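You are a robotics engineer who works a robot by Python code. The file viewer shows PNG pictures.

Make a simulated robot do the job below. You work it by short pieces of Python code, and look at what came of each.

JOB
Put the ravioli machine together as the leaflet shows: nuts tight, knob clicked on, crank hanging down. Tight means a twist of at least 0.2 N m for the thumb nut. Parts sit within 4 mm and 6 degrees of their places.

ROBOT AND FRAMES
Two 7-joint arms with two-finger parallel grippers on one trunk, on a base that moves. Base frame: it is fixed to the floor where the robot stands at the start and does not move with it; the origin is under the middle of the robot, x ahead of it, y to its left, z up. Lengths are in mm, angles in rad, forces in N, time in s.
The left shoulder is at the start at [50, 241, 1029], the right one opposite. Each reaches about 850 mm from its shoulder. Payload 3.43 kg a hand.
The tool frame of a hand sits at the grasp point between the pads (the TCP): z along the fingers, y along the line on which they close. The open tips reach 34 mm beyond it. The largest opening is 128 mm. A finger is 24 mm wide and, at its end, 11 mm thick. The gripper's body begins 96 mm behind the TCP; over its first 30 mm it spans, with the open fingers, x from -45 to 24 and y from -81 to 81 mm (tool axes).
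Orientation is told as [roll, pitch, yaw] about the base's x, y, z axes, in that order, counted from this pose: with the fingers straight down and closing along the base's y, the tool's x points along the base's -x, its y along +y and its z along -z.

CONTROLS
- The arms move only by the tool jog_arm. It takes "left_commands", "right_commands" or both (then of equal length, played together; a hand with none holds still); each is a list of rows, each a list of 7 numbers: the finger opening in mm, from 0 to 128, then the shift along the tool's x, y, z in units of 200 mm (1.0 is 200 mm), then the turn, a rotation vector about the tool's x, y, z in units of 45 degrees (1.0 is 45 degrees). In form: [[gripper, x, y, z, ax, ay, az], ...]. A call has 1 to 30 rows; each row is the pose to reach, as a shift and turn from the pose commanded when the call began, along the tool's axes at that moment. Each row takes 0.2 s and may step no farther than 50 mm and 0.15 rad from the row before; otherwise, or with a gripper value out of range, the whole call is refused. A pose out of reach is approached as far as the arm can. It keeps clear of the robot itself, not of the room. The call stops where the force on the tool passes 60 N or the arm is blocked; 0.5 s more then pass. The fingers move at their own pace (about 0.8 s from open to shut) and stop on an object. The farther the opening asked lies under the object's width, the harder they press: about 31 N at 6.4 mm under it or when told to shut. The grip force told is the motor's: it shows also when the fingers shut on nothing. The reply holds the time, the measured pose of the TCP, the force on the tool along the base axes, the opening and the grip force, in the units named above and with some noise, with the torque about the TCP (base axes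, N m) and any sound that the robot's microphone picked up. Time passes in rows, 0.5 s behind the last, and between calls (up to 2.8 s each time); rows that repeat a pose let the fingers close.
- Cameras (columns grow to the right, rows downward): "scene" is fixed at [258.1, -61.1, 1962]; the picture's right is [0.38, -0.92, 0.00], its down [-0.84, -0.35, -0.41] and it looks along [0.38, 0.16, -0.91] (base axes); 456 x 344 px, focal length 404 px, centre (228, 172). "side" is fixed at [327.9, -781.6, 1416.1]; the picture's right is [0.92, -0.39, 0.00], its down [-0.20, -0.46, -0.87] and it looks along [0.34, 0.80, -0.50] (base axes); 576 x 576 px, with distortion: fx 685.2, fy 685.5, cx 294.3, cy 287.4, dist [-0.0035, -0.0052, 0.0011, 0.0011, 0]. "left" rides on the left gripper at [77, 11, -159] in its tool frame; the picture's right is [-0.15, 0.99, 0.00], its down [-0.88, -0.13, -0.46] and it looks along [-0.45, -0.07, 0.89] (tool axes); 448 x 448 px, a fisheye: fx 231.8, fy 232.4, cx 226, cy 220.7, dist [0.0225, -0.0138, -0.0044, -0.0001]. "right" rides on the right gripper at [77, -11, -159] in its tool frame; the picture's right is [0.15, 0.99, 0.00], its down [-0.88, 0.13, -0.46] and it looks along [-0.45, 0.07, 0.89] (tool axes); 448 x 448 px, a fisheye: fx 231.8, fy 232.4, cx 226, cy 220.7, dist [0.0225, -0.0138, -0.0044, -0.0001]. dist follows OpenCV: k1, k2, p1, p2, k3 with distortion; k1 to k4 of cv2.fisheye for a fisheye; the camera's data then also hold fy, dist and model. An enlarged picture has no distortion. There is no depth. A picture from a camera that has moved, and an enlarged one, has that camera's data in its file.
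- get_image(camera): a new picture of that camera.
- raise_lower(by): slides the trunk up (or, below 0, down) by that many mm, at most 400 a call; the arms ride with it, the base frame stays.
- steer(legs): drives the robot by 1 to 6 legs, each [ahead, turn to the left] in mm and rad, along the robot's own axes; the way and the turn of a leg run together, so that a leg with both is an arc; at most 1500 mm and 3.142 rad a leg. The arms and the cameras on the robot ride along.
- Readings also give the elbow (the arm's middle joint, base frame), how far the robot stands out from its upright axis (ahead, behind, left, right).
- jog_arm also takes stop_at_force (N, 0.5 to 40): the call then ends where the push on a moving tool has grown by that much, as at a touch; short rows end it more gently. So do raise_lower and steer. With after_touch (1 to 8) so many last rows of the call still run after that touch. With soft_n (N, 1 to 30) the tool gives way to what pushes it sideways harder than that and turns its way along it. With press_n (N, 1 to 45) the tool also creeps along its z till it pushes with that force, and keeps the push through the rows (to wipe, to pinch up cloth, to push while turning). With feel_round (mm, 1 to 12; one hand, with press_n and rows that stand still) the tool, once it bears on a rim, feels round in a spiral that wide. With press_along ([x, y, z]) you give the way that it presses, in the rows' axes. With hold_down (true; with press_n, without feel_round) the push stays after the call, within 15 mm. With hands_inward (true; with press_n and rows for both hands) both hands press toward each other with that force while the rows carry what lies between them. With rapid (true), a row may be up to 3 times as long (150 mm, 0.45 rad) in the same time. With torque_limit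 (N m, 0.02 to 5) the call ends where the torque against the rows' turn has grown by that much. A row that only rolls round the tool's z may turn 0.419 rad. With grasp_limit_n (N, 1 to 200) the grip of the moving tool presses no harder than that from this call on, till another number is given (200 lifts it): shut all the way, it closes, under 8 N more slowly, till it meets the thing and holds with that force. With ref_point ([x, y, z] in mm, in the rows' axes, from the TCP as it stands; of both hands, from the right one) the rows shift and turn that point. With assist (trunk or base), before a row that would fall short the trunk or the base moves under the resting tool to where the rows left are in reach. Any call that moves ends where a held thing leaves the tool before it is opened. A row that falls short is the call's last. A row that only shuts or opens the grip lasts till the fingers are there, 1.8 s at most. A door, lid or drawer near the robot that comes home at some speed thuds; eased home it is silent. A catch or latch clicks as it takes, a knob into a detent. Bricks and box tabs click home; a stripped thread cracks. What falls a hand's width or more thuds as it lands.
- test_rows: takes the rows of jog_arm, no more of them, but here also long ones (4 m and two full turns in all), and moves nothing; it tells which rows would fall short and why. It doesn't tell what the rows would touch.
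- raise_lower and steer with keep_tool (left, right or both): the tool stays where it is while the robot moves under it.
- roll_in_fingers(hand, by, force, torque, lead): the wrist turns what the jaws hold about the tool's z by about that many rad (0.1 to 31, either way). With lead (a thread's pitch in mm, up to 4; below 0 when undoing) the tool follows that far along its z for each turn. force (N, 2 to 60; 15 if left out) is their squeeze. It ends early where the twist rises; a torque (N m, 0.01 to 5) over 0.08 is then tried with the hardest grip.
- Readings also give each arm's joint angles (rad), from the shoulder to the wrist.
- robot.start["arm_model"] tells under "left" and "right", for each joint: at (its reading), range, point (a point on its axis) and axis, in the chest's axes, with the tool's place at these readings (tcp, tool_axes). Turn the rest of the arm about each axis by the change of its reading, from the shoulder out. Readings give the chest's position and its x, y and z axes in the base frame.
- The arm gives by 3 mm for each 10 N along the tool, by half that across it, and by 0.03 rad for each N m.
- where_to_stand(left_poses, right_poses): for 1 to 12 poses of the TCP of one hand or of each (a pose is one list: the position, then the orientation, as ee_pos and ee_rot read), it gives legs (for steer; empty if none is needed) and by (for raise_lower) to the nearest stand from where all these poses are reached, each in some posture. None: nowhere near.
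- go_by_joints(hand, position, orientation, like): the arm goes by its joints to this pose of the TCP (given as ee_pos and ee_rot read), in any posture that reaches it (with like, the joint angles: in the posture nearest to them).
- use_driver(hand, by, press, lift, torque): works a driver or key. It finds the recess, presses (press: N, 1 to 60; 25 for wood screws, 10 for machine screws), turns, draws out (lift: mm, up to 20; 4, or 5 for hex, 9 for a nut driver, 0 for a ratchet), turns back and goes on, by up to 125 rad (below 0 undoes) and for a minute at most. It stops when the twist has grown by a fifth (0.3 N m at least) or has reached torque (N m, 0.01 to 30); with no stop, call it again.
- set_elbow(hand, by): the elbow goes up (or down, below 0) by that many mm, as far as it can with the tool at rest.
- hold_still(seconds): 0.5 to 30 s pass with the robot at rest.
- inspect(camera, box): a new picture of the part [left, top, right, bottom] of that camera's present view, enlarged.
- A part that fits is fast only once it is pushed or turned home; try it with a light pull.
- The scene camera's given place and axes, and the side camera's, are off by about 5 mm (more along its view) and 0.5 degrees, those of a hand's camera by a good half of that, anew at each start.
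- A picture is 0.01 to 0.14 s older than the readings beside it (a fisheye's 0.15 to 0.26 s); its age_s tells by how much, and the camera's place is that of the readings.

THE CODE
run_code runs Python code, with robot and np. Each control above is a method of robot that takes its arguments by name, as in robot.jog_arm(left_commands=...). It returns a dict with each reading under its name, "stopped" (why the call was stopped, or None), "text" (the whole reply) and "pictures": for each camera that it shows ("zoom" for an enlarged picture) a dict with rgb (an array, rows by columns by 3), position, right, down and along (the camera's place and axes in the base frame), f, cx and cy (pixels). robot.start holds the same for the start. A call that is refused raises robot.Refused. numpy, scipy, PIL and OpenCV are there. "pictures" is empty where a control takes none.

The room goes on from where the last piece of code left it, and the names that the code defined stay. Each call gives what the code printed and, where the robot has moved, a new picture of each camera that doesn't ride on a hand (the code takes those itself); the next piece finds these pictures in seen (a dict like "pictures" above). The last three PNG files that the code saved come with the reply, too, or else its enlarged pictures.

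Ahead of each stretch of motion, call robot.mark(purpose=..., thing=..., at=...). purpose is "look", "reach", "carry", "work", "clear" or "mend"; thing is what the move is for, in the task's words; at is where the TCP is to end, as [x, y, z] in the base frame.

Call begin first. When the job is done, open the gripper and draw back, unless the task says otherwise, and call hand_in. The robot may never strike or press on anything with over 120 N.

Request:
begin()

```text
The code runs in /workdir/runs/start0.
time: 0.0
left_ee_pos: [346.9, 138.5, 1143.8]
left_ee_rot: [-0.002, 0.0, 0.002]
left_contact_force: [-0.3, -0.3, -0.4]
left_wrist_torque: [-0.02, 0.0, 0.0]
left_width: 128.0
left_grasp_force: 0.1
left_joint angles: [2.424, 0.52, -1.548, 1.513, -0.799, 2.011, -1.957]
left_elbow: [232.6, 379.4, 1239.3]
right_ee_pos: [328.0, -177.4, 1157.0]
right_ee_rot: [-0.001, 0.0, -0.002]
right_contact_force: [0.0, 0.2, -0.8]
right_wrist_torque: [-0.02, -0.02, -0.04]
right_width: 128.1
right_grasp_force: 0.1
right_joint angles: [2.594, 0.618, -1.716, 1.553, -0.707, 2.011, -2.065]
right_elbow: [193.0, -404.4, 1252.8]
trunk travel left (down, up): [-200.0, 201.0]
robot x, y, heading: [-0.6, -3.7, 0.002]
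stands out: [392.0, 280.0, 440.0, 471.0]
chest position: [-0.2, 0.8, 1028.5]
chest axes: [[1.0, 0.0, 0.0], [0.0, 1.0, 0.0], [0.0, 0.0, 1.0]]
at 0 s; pictures: scene, side
```

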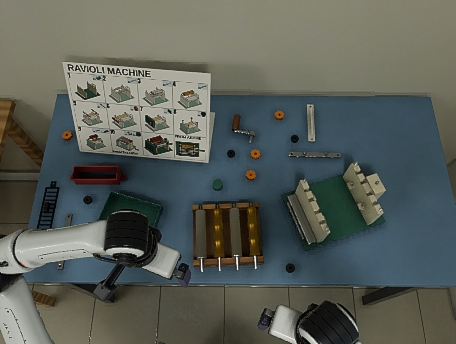

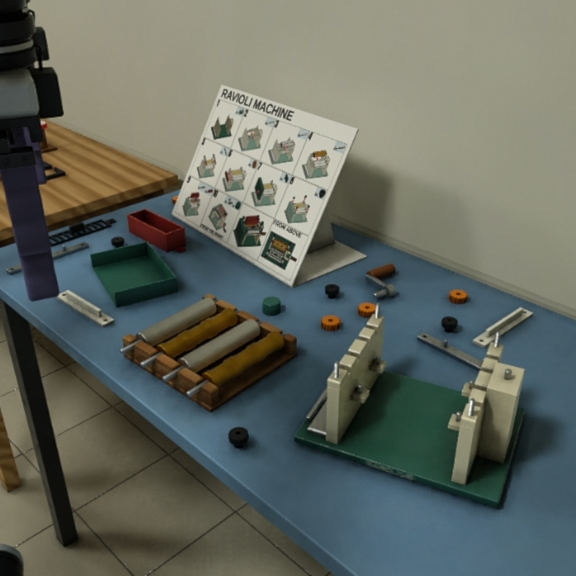

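```python
import cv2, os
from PIL import Image
print(robot.start.keys())
for k,v in robot.start['pictures'].items():
    print(k,{a:(b if a!='rgb' else b.shape) for a,b in v.items()})
print(robot.start['arm_model'])
def save(p,name,scale=1):
    im=Image.fromarray(p['rgb'] if isinstance(p,dict) else p)
    if scale!=1: im=im.resize((int(im.width*scale),int(im.height*scale)),Image.LANCZOS)
    im.save(name)
r=robot.inspect(camera='scene',box=[55,55,220,170])
print(r['text'])
z=r['pictures']['zoom']; print({a:(b if a!='rgb' else b.shape) for a,b in z.items()})
save(z,'a.png',2)
r=robot.inspect(camera='side',box=[165,80,365,290])
z=r['pictures']['zoom']; print({a:(b if a!='rgb' else b.shape) for a,b in z.items()})
save(z,'b.png',2)
```

```text
dict_keys(['stopped', 'text', 'time', 'left_ee_pos', 'left_ee_rot', 'left_contact_force', 'left_wrist_torque', 'left_width', 'left_grasp_force', 'left_joint angles', 'left_elbow', 'right_ee_pos', 'right_ee_rot', 'right_contact_force', 'right_wrist_torque', 'right_width', 'right_grasp_force', 'right_joint angles', 'right_elbow', 'trunk travel left (down, up)', 'robot x, y, heading', 'stands out', 'chest position', 'chest axes', 'pictures', 'arm_model'])
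scene {'position': array([ 258.1,  -61.1, 1962. ]), 'right': array([ 0.3838, -0.9234,  0.    ]), 'down': array([-0.8433, -0.3505, -0.4075]), 'along': array([ 0.3763,  0.1564, -0.9132]), 'f': 403.7, 'cx': 228.0, 'cy': 172.0, 'age_s': 0.09, 'rgb': (344, 456, 3)}
right {'position': array([ 250.6, -189.4, 1317.4]), 'right': array([-1.461e-01,  9.892e-01,  7.000e-04]), 'down': array([0.8808, 0.1297, 0.4553]), 'along': array([ 0.4503,  0.0672, -0.8904]), 'f': 231.8, 'cx': 226.0, 'cy': 220.7, 'fy': 232.4, 'dist': array([ 0.0225, -0.0138, -0.0044, -0.0001]), 'model': 'fisheye', 'age_s': 0.19, 'rgb': (448, 448, 3)}
left {'position': array([ 268.1,  149.9, 1302. ]), 'right': array([1.447e-01, 9.895e-01, 2.000e-04]), 'down': array([ 0.8814, -0.129 ,  0.4544]), 'along': array([ 0.4496, -0.0656, -0.8908]), 'f': 231.8, 'cx': 226.0, 'cy': 220.7, 'fy': 232.4, 'dist': array([ 0.0225, -0.0138, -0.0044, -0.0001]), 'model': 'fisheye', 'age_s': 0.179, 'rgb': (448, 448, 3)}
side {'position': array([ 327.9, -781.6, 1416.1]), 'right': array([ 0.9188, -0.3947,  0.    ]), 'down': array([-0.1972, -0.4591, -0.8662]), 'along': array([ 0.3419,  0.7959, -0.4996]), 'f': 685.2, 'cx': 294.3, 'cy': 287.4, 'fy': 685.5, 'dist': array([-0.0035, -0.0052,  0.0011,  0.0011,  0.    ]), 'model': 'radial', 'age_s': 0.076, 'rgb': (576, 576, 3)}
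{'left': {'at': [2.42444, 0.52063, -1.54863, 1.51337, -0.79884, 2.00992, -1.95739], 'range': [[-1.15192, 2.96706], [-0.40143, 2.56563], [-2.56563, 2.56563], [0.03491, 2.51327], [-2.86234, 2.86234], [-2.00713, 2.00713], [-3.00197, 3.00197]], 'point': [[50.0, 176.7, 0.0], [50.0, 241.1, 0.0], [103.0, 287.4, 60.8], [233.0, 378.0, 210.5], [276.9, 308.5, 264.0], [346.7, 137.7, 350.9], [346.6, 137.6, 295.9]], 'axis': [[0.0, -1.0, 0.0], [-0.7537, 0.0, 0.6573], [-0.5702, -0.4974, -0.6538], [0.7607, -0.0193, -0.6488], [-0.3422, 0.8374, -0.4262], [0.9258, 0.3779, -0.0008], [0.0003, 0.0014, 1.0]], 'slides': [False, False, False, False, False, False, False], 'tcp': [346.6, 137.4, 114.9], 'tool_axes': [[-1.0, -0.001, 0.0004], [-0.001, 1.0, -0.0014], [-0.0003, -0.0014, -1.0]]}, 'right': {'at': [2.59286, 0.61785, -1.71618, 1.55352, -0.70668, 2.00992, -2.0656], 'range': [[-1.15192, 2.96706], [-0.40143, 2.56563], [-2.56563, 2.56563], [0.03491, 2.51327], [-2.86234, 2.86234], [-2.00713, 2.00713], [-3.00197, 3.00197]], 'point': [[50.0, -176.8, 0.0], [50.0, -241.2, 0.0], [89.5, -295.0, 64.7], [190.3, -404.6, 223.9], [239.9, -340.0, 278.5], [327.6, -177.5, 365.2], [327.6, -177.5, 310.2]], 'axis': [[0.0, -1.0, 0.0], [0.8531, 0.0, -0.5217], [0.4252, -0.5793, 0.6954], [-0.8004, 0.118, 0.5877], [0.4298, 0.7964, 0.4254], [-0.88, 0.4749, 0.0001], [0.0001, 0.0003, -1.0]], 'slides': [False, False, False, False, False, False, False], 'tcp': [327.6, -177.5, 129.2], 'tool_axes': [[-1.0, 0.0001, -0.0001], [0.0001, 1.0, 0.0003], [0.0001, 0.0003, -1.0]]}}
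2.76 times; it has an f, cx and cy of its own
{'position': array([ 258.1,  -61.1, 1962. ]), 'right': array([ 0.3838, -0.9234,  0.    ]), 'down': array([-0.8433, -0.3505, -0.4075]), 'along': array([ 0.3763,  0.1564, -0.9132]), 'f': 1115.7, 'cx': 478.1, 'cy': 336.4, 'age_s': 0.09, 'rgb': (344, 456, 3)}
{'position': array([ 327.9, -781.6, 1416.1]), 'right': array([ 0.9188, -0.3947,  0.    ]), 'down': array([-0.1972, -0.4591, -0.8662]), 'along': array([ 0.3419,  0.7959, -0.4996]), 'f': 1877.0, 'cx': 368.6, 'cy': 568.9, 'age_s': 0.076, 'rgb': (576, 576, 3)}
at 0 s; pictures: a.png, b.png
```

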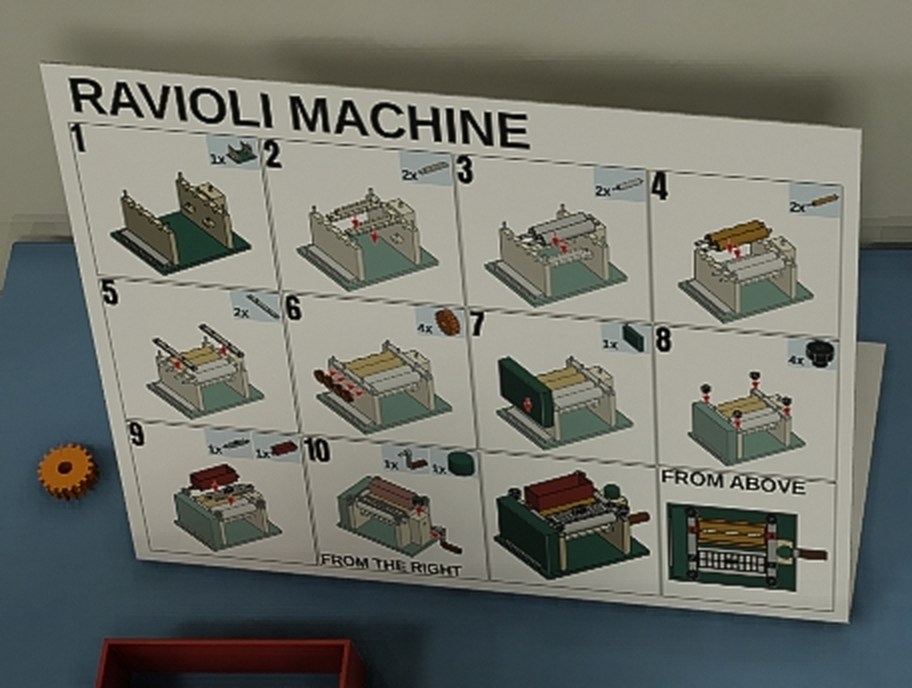

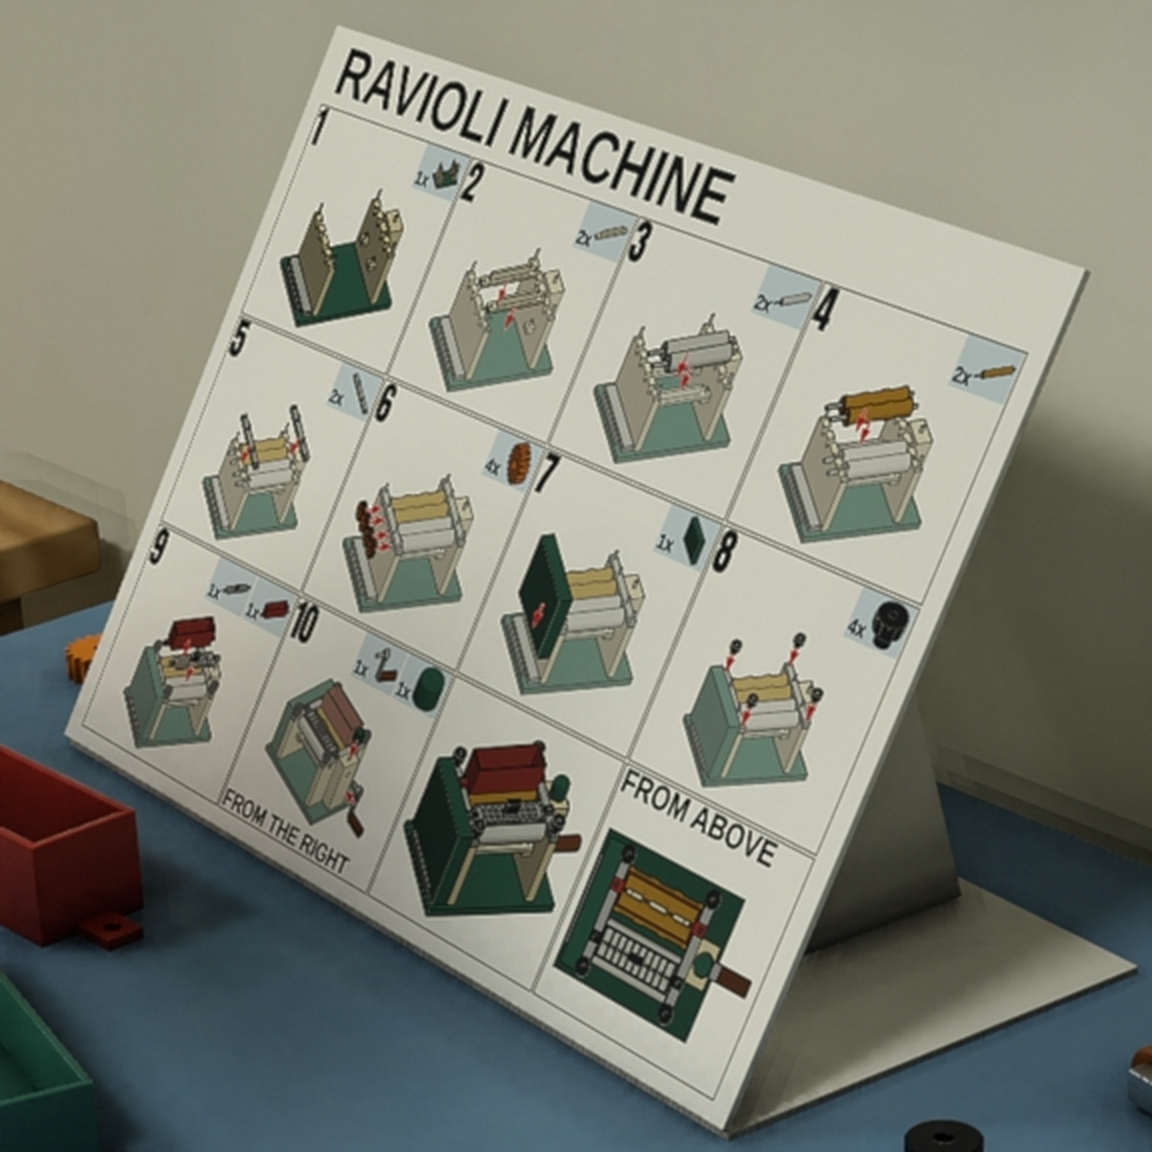

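```python
def zoom(cam,box,name=None,scale=2):
    r=robot.inspect(camera=cam,box=[int(b) for b in box]); z=r['pictures']['zoom']
    if name: save(z,name,scale)
    return z
zoom('scene',[62,70,138,128],'a.png',2.5)
zoom('scene',[132,74,208,132],'b.png',2.5)
zoom('scene',[68,105,144,162],'c.png',2.5)
```

```text
at 0 s; pictures: a.png, b.png, c.png
```

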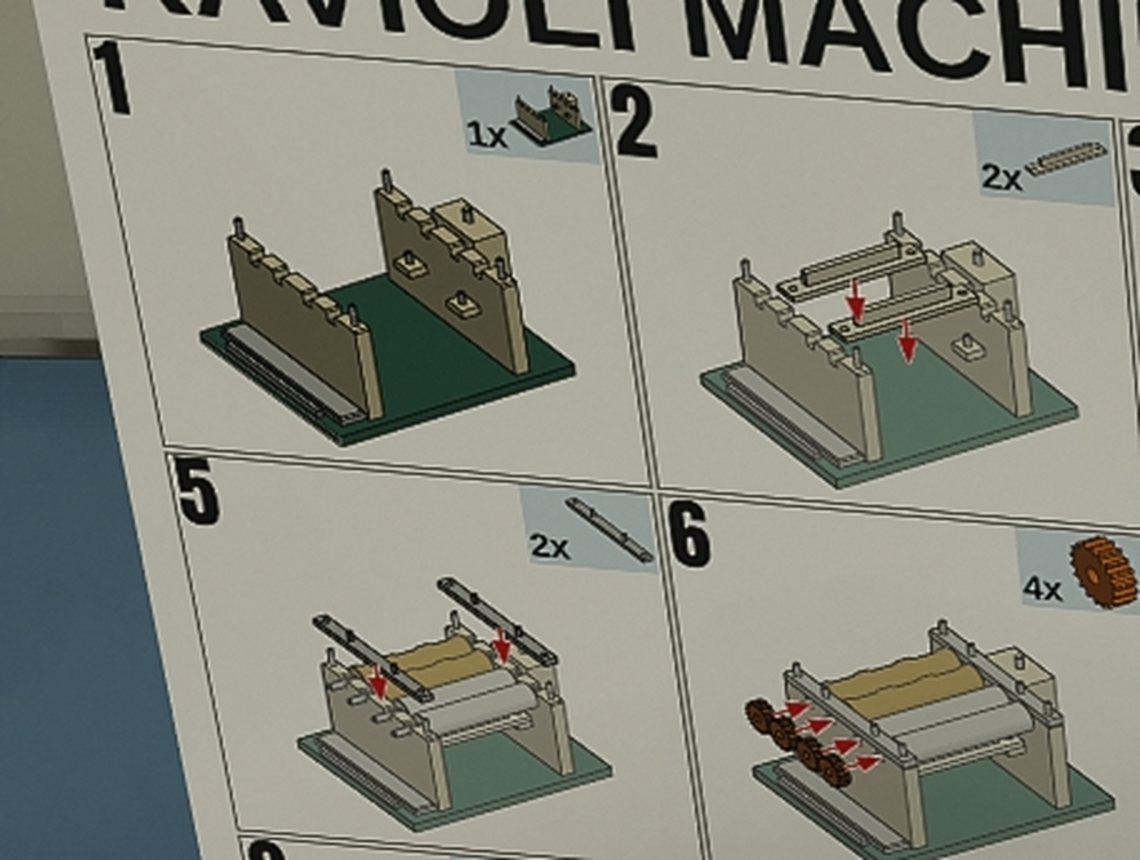

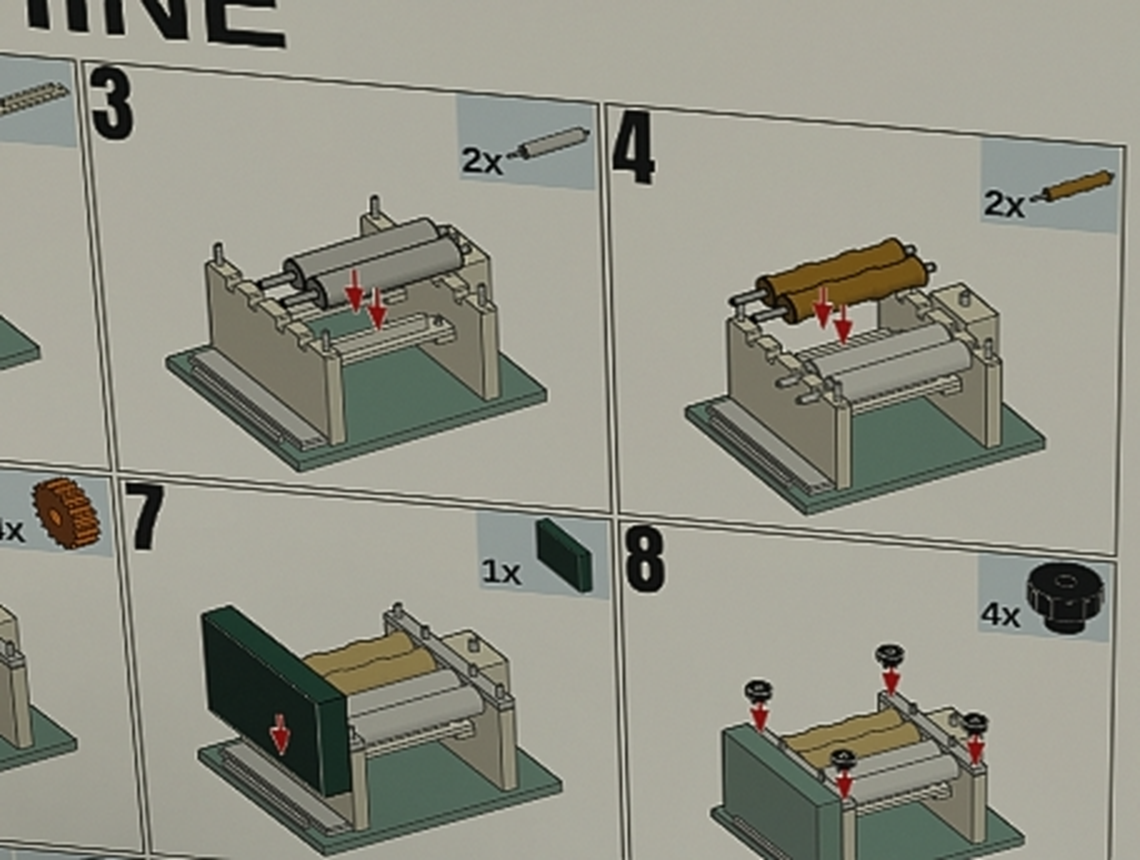

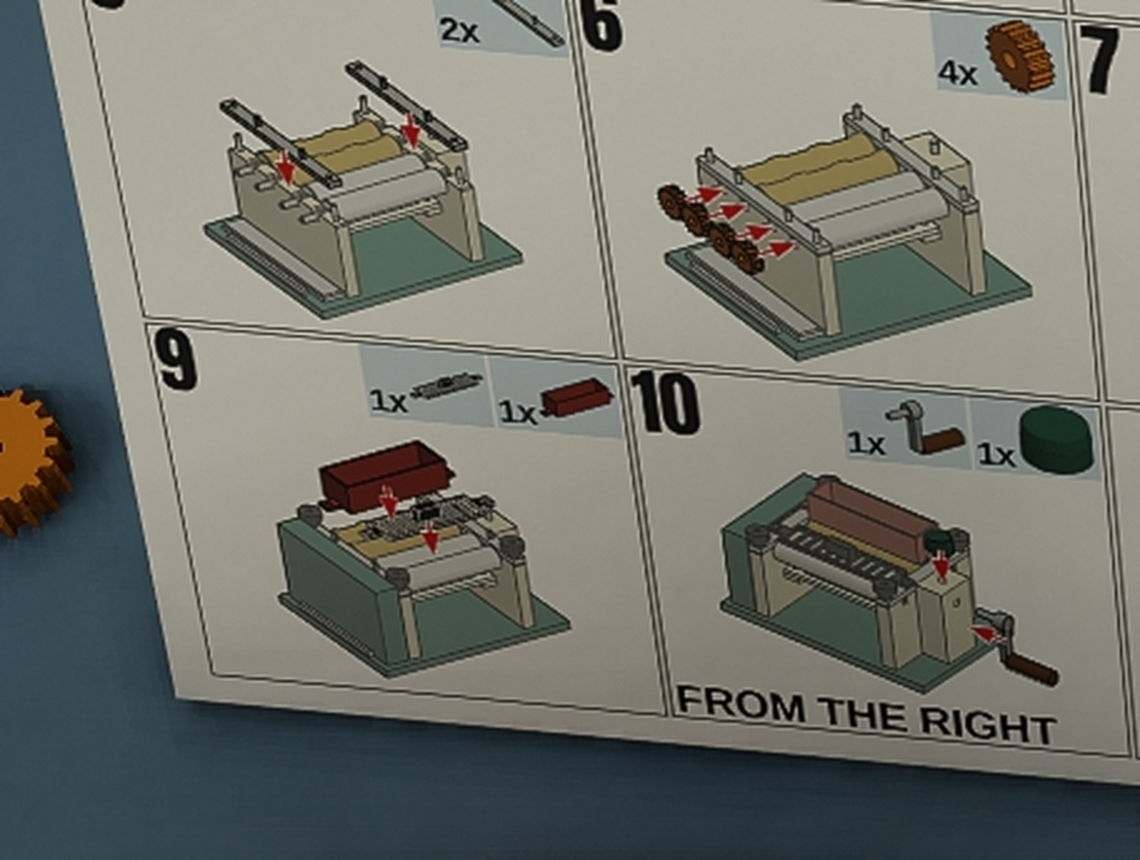

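```python
zoom('scene',[135,108,211,165],'a.png',2.5)
zoom('side',[225,190,321,286],'b.png',2)
zoom('side',[172,160,268,256],'c.png',2)
```

```text
at 0 s; pictures: a.png, b.png, c.png
```

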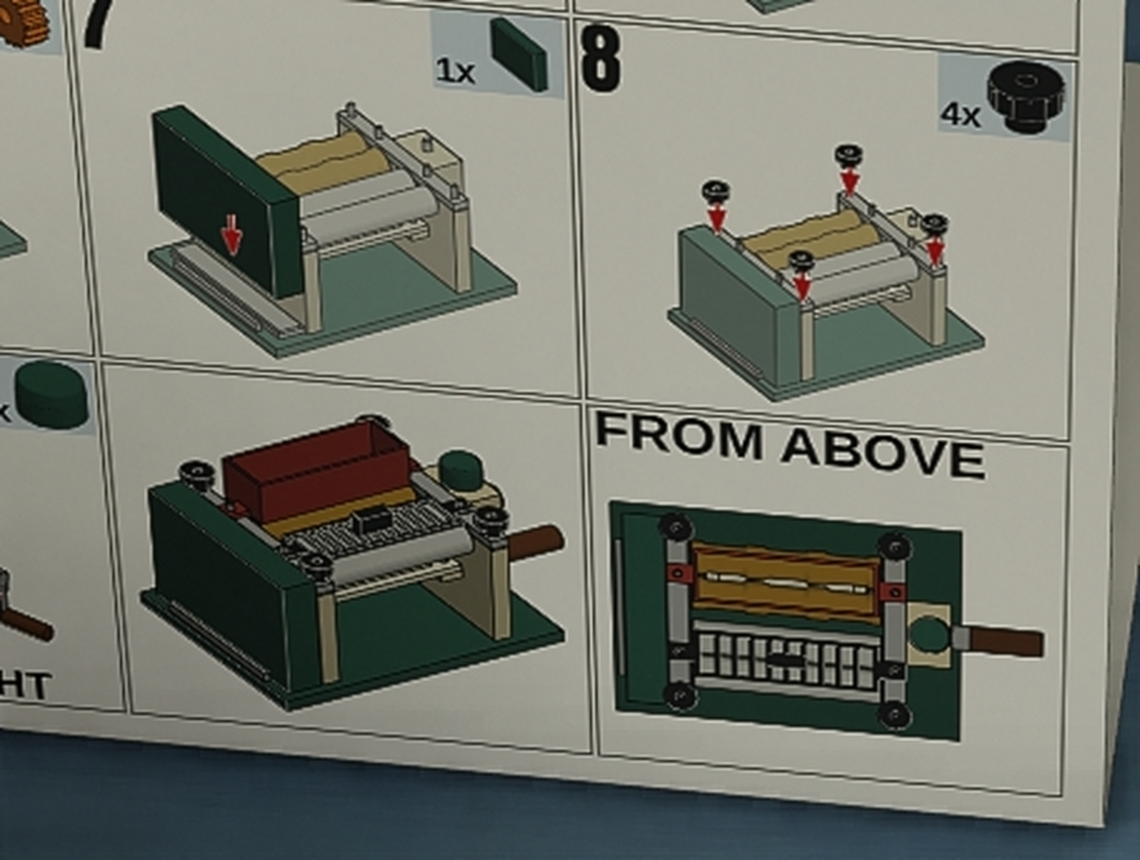

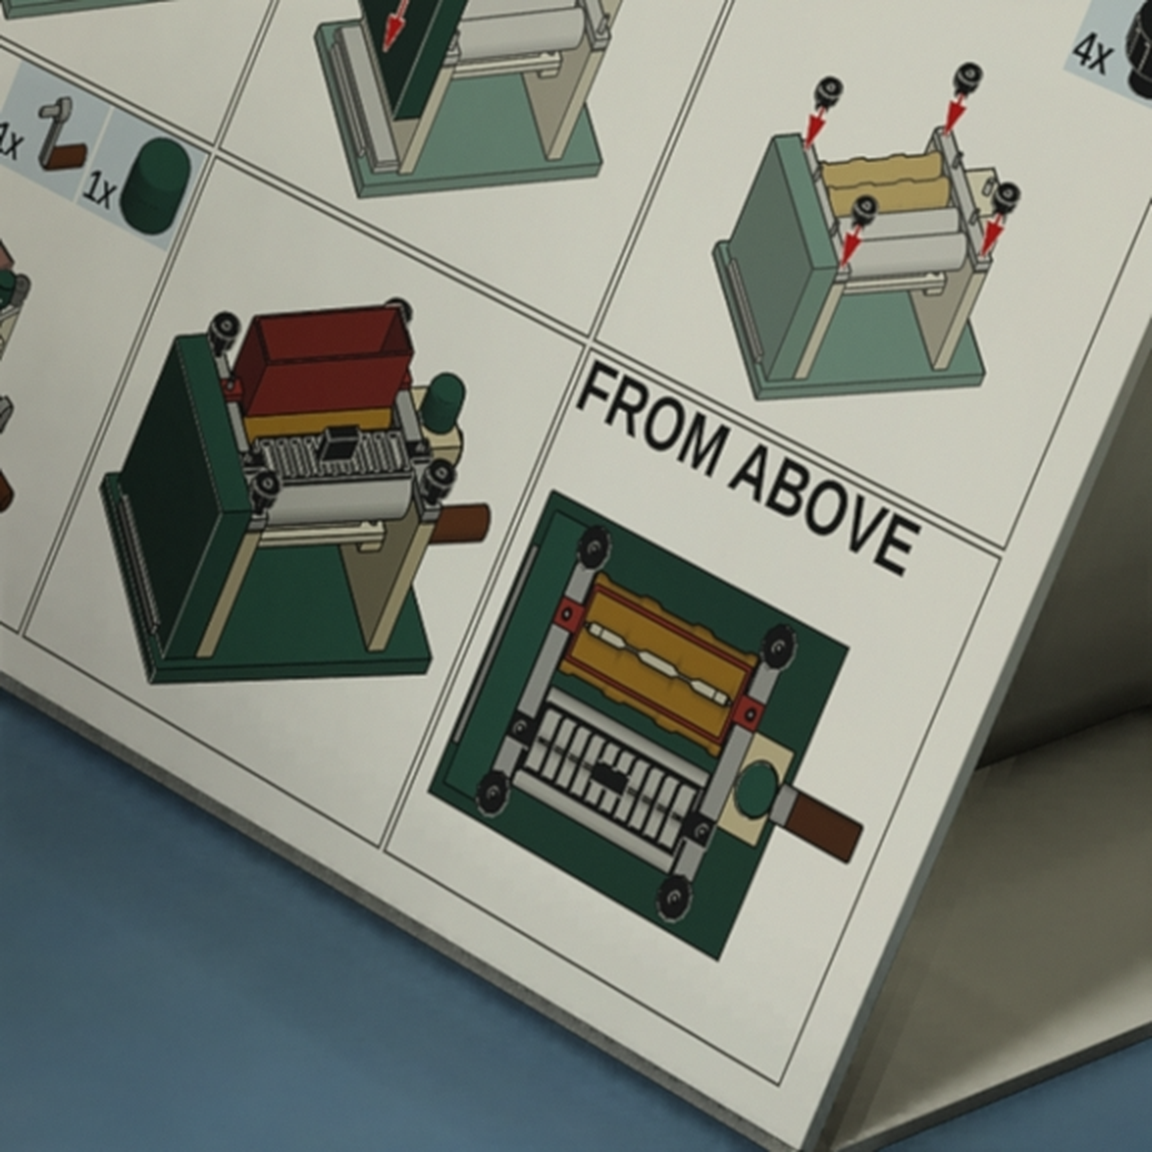

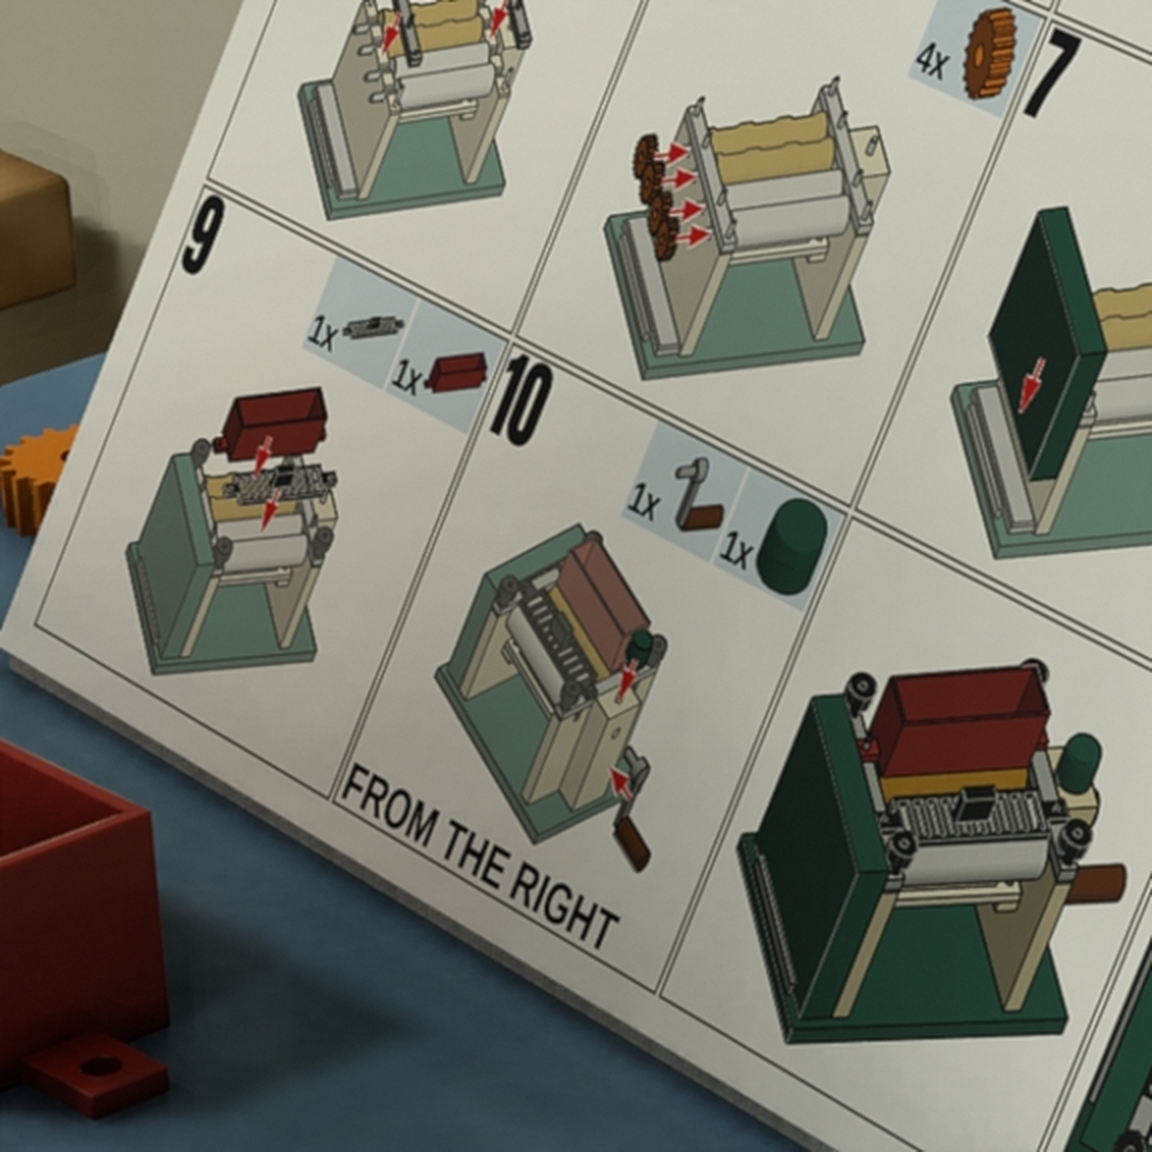

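```python
zoom('scene',[272,155,402,253],'a.png',2.5)
zoom('side',[290,300,550,560],'b.png',2)
zoom('scene',[205,95,355,208],'c.png',2.5)
```

```text
at 0 s; pictures: a.png, b.png, c.png
```

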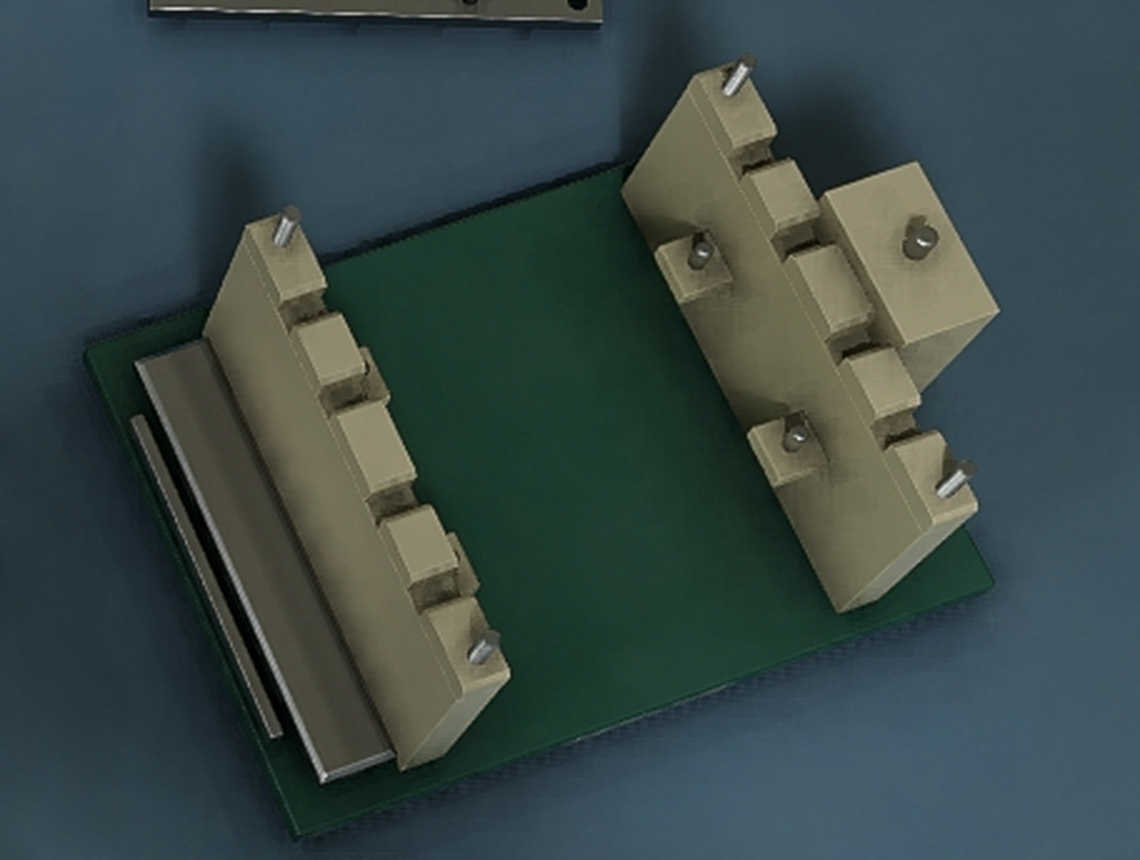

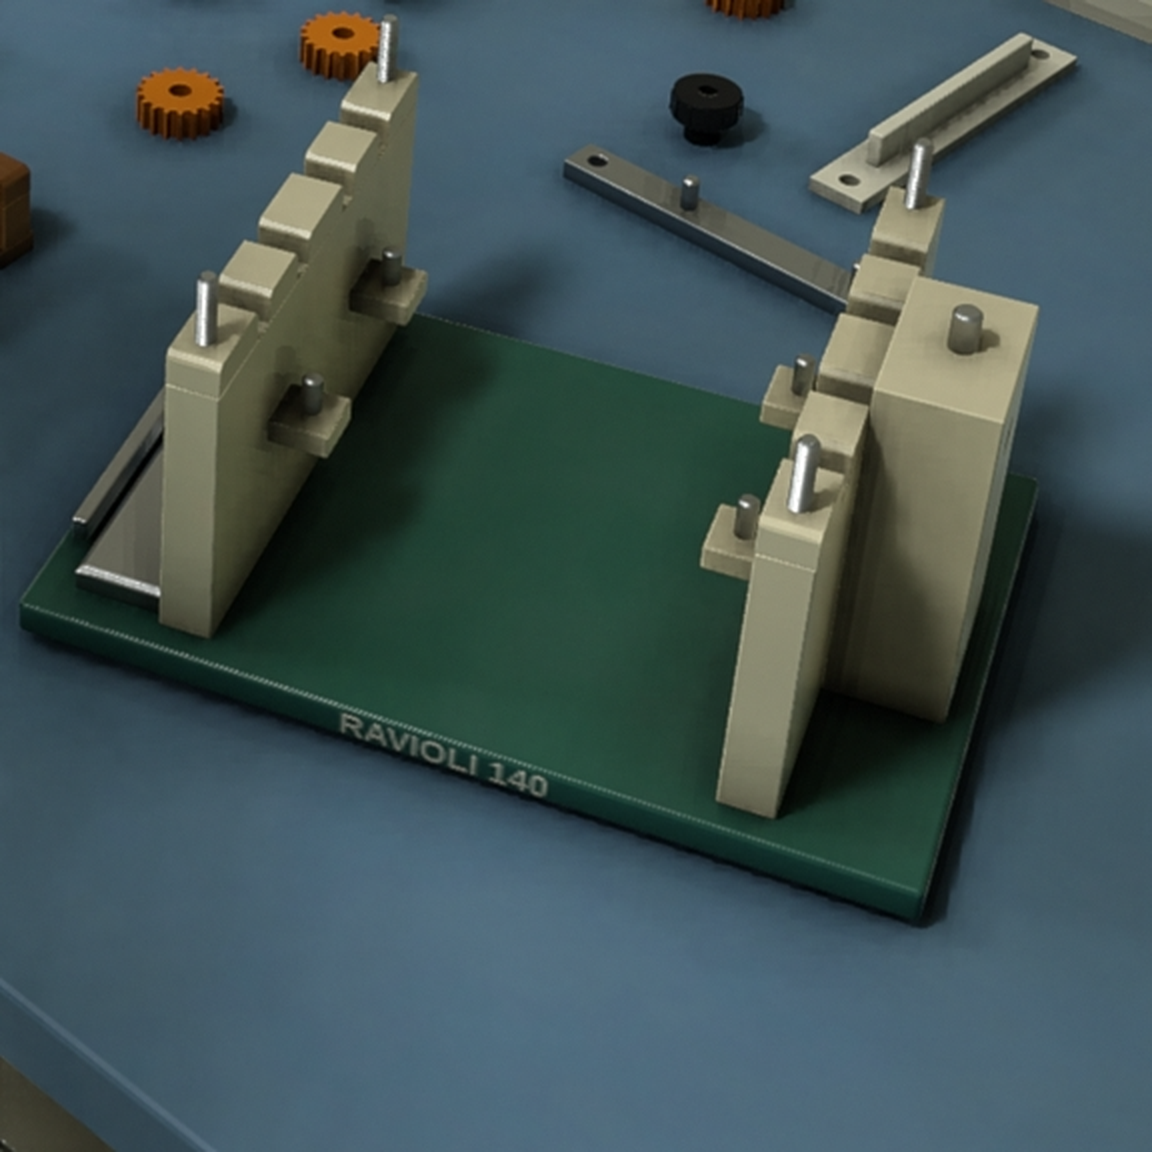

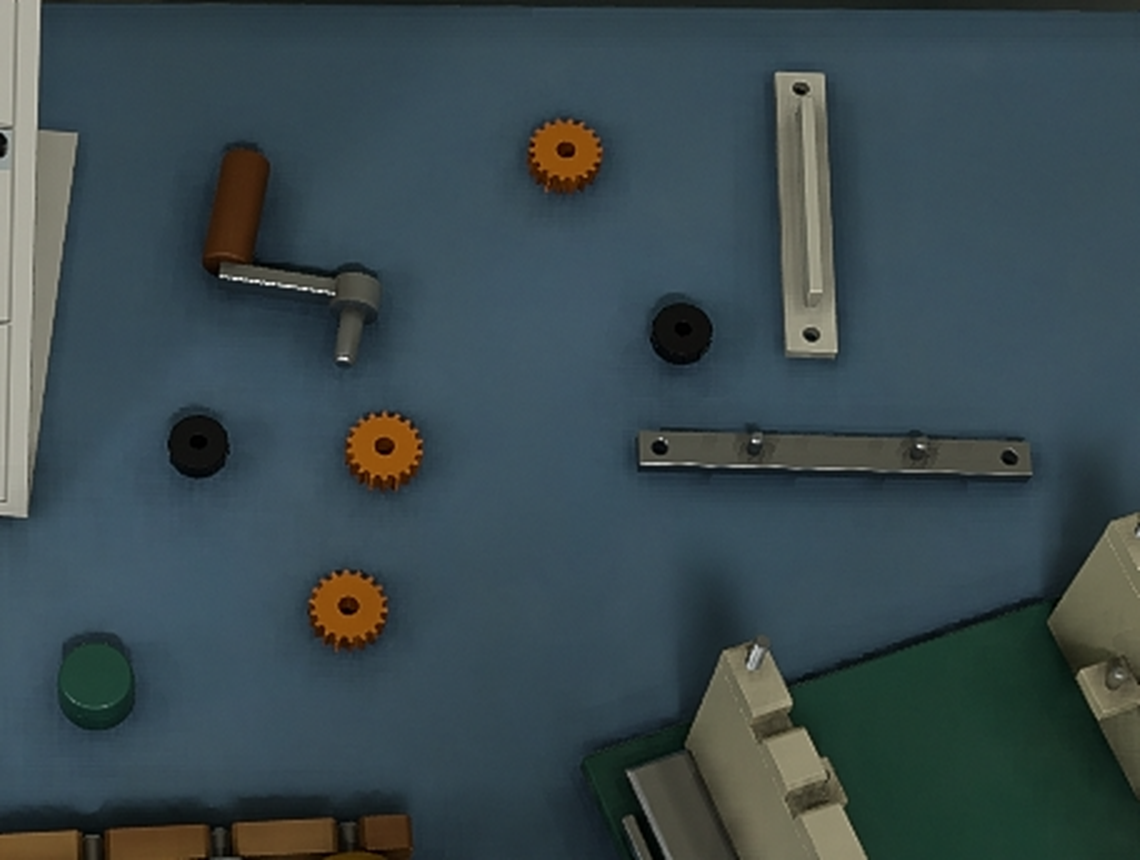

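```python
zoom('scene',[25,155,185,276],'a.png',2.5)
zoom('side',[0,170,200,370],'b.png',2)
zoom('side',[110,240,310,440],'c.png',2)
```

```text
at 0 s; pictures: a.png, b.png, c.png
```

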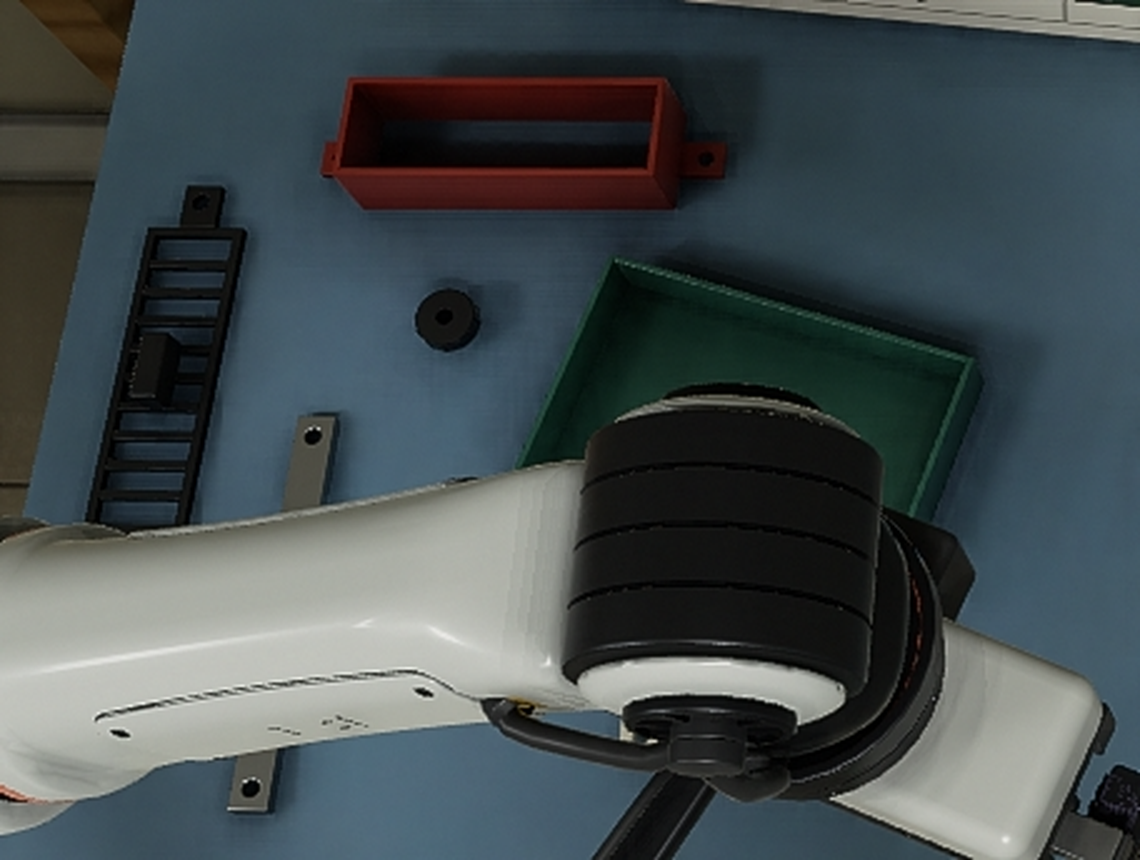

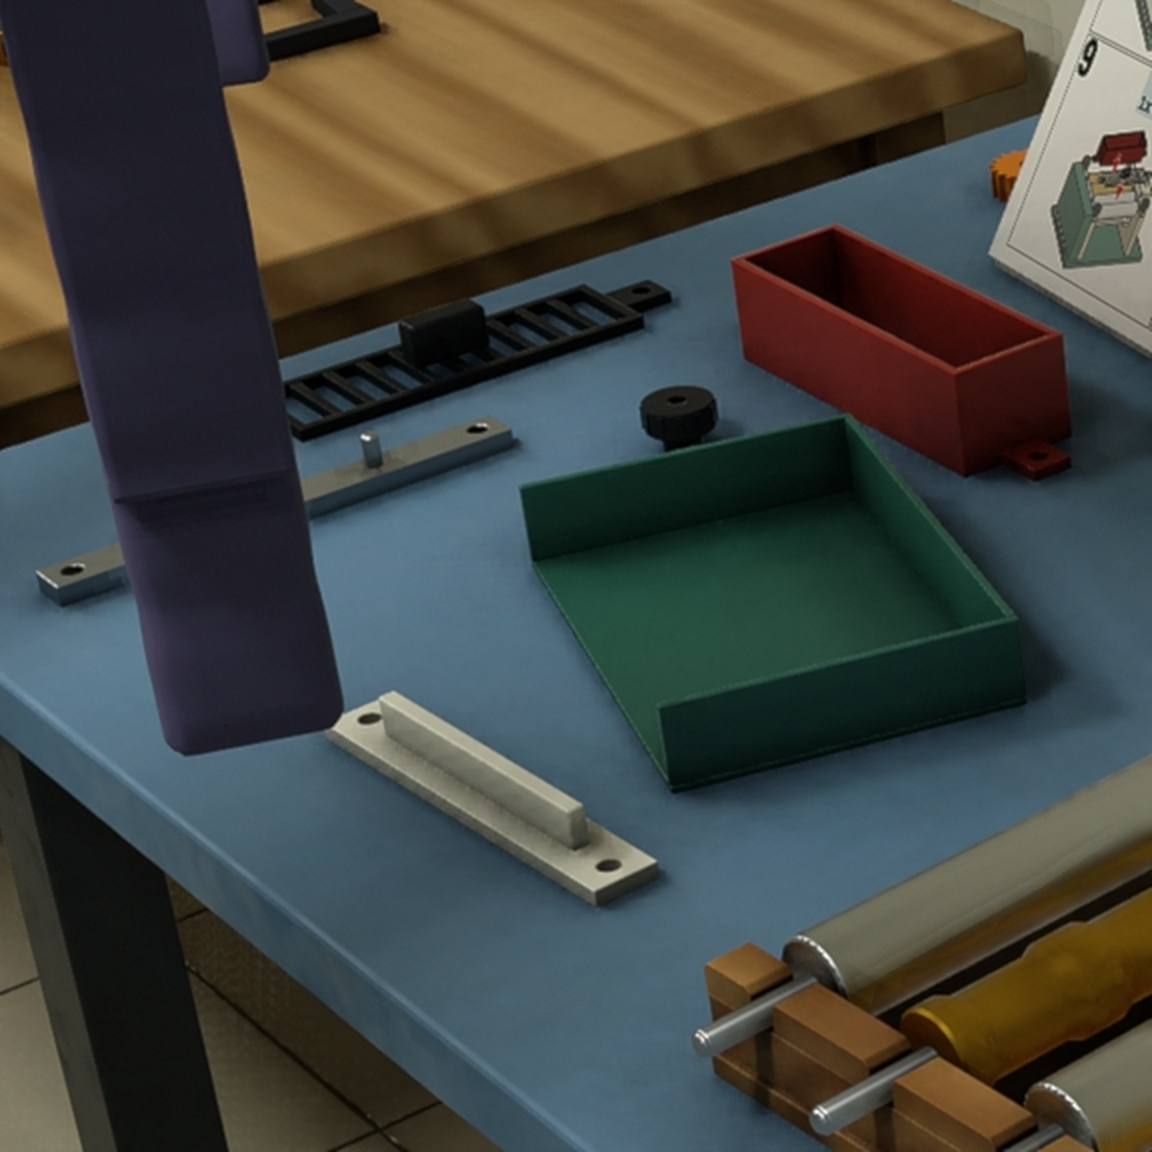

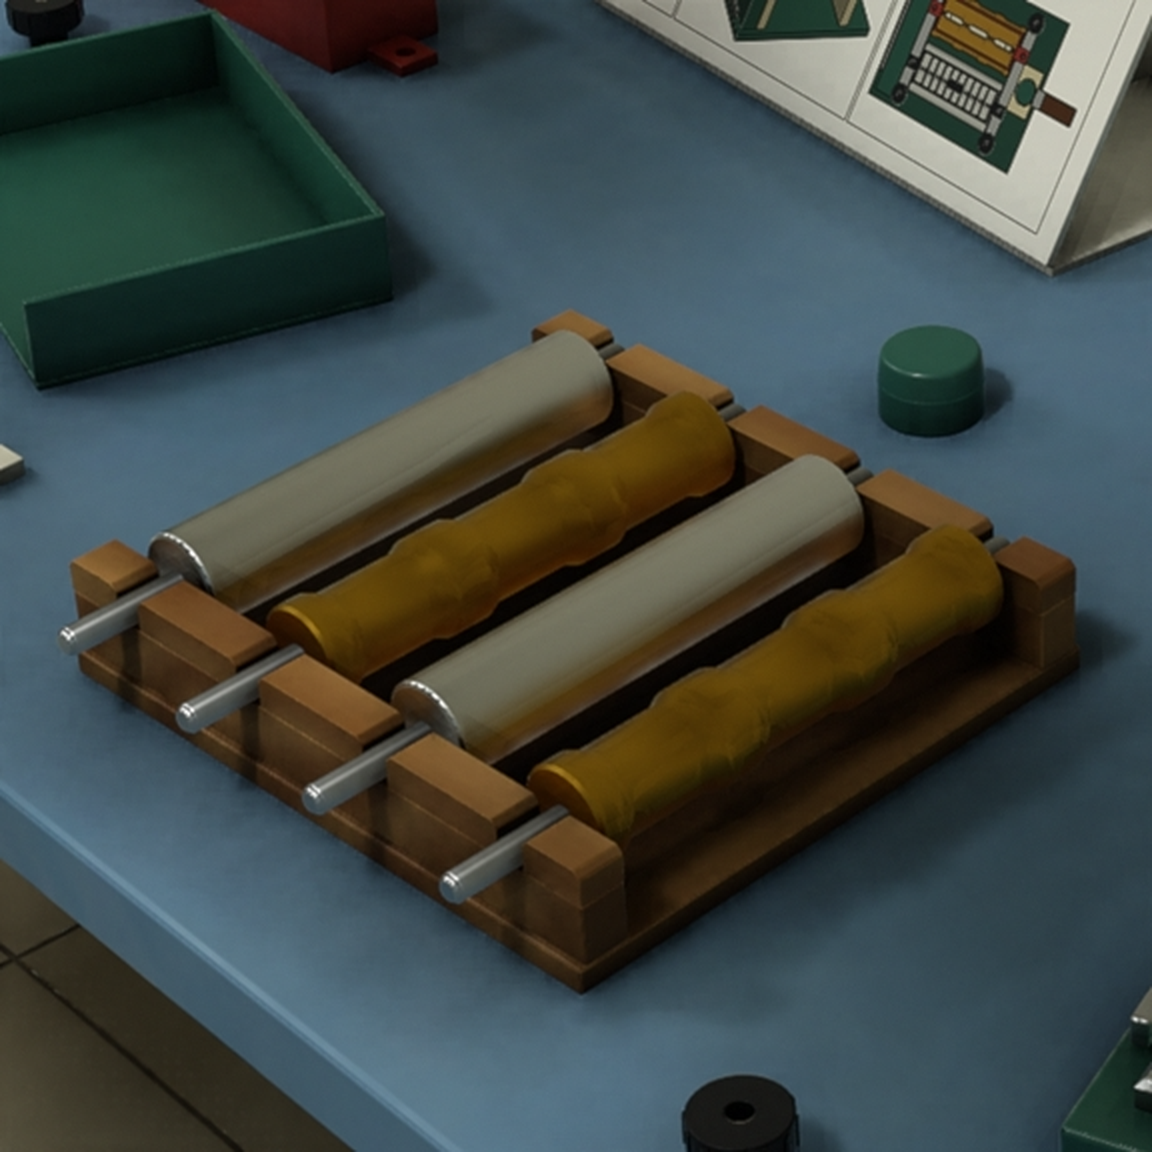

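```python
from scipy.spatial.transform import Rotation as Rot, Slerp
from scipy.optimize import least_squares
np.set_printoptions(precision=2,suppress=True,linewidth=160)
def camR(p):
    R=np.array([p['right'],p['down'],p['along']],float).T
    u,s,vt=np.linalg.svd(R); return u@vt
def ray(p,uv):
    x=(uv[0]-p['cx'])/p['f']; y=(uv[1]-p['cy'])/p.get('fy',p['f'])
    m=p.get('model')
    if m=='fisheye':
        td=np.hypot(x,y); k=p['dist']; t=td
        for i in range(20): t=td/(1+k[0]*t**2+k[1]*t**4+k[2]*t**6+k[3]*t**8)
        d=np.array([np.sin(t)*x/max(td,1e-9),np.sin(t)*y/max(td,1e-9),np.cos(t)])
    elif m=='radial':
        q=cv2.undistortPoints(np.array([[[x,y]]],float),np.eye(3),np.array(p['dist'],float))[0,0]; d=np.array([q[0],q[1],1])
    else: d=np.array([x,y,1.])
    d=camR(p)@d
    return np.array(p['position'],float), d/np.linalg.norm(d)
def proj(p,P):
    c=camR(p).T@(np.array(P,float)-p['position']); m=p.get('model')
    if m=='fisheye':
        r=np.hypot(c[0],c[1]); t=np.arctan2(r,c[2]); k=p['dist']; td=t*(1+k[0]*t**2+k[1]*t**4+k[2]*t**6+k[3]*t**8)
        x,y=c[0]/max(r,1e-9)*td,c[1]/max(r,1e-9)*td
    else:
        x,y=c[0]/c[2],c[1]/c[2]
        if m=='radial':
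            k=p['dist']; r2=x*x+y*y; f=1+k[0]*r2+k[1]*r2*r2
            x,y=x*f+2*k[2]*x*y+k[3]*(r2+2*x*x), y*f+k[2]*(r2+2*y*y)+2*k[3]*x*y
    return np.array([p['cx']+p['f']*x,p['cy']+p.get('fy',p['f'])*y])
def tri(obs):
    A=np.zeros((3,3));b=np.zeros(3); rs=[ray(p,uv) for p,uv in obs]
    for o,d in rs:
        M=np.eye(3)-np.outer(d,d);A+=M;b+=M@o
    X=np.linalg.solve(A,b)
    return X,[float(np.linalg.norm(np.cross(X-o,d))) for o,d in rs]
def onz(p,uv,z):
    o,d=ray(p,uv); return o+d*(z-o[2])/d[2]
pl=robot.get_image(camera='left'); print(pl.keys()); print(pl['text'])
pr=robot.get_image(camera='right')
save(pl['pictures']['left'],'a.png',2); save(pr['pictures']['right'],'b.png',2)
```

```text
dict_keys(['stopped', 'text', 'taken', 'pictures'])
taken
at 0 s; pictures: a.png, b.png
```

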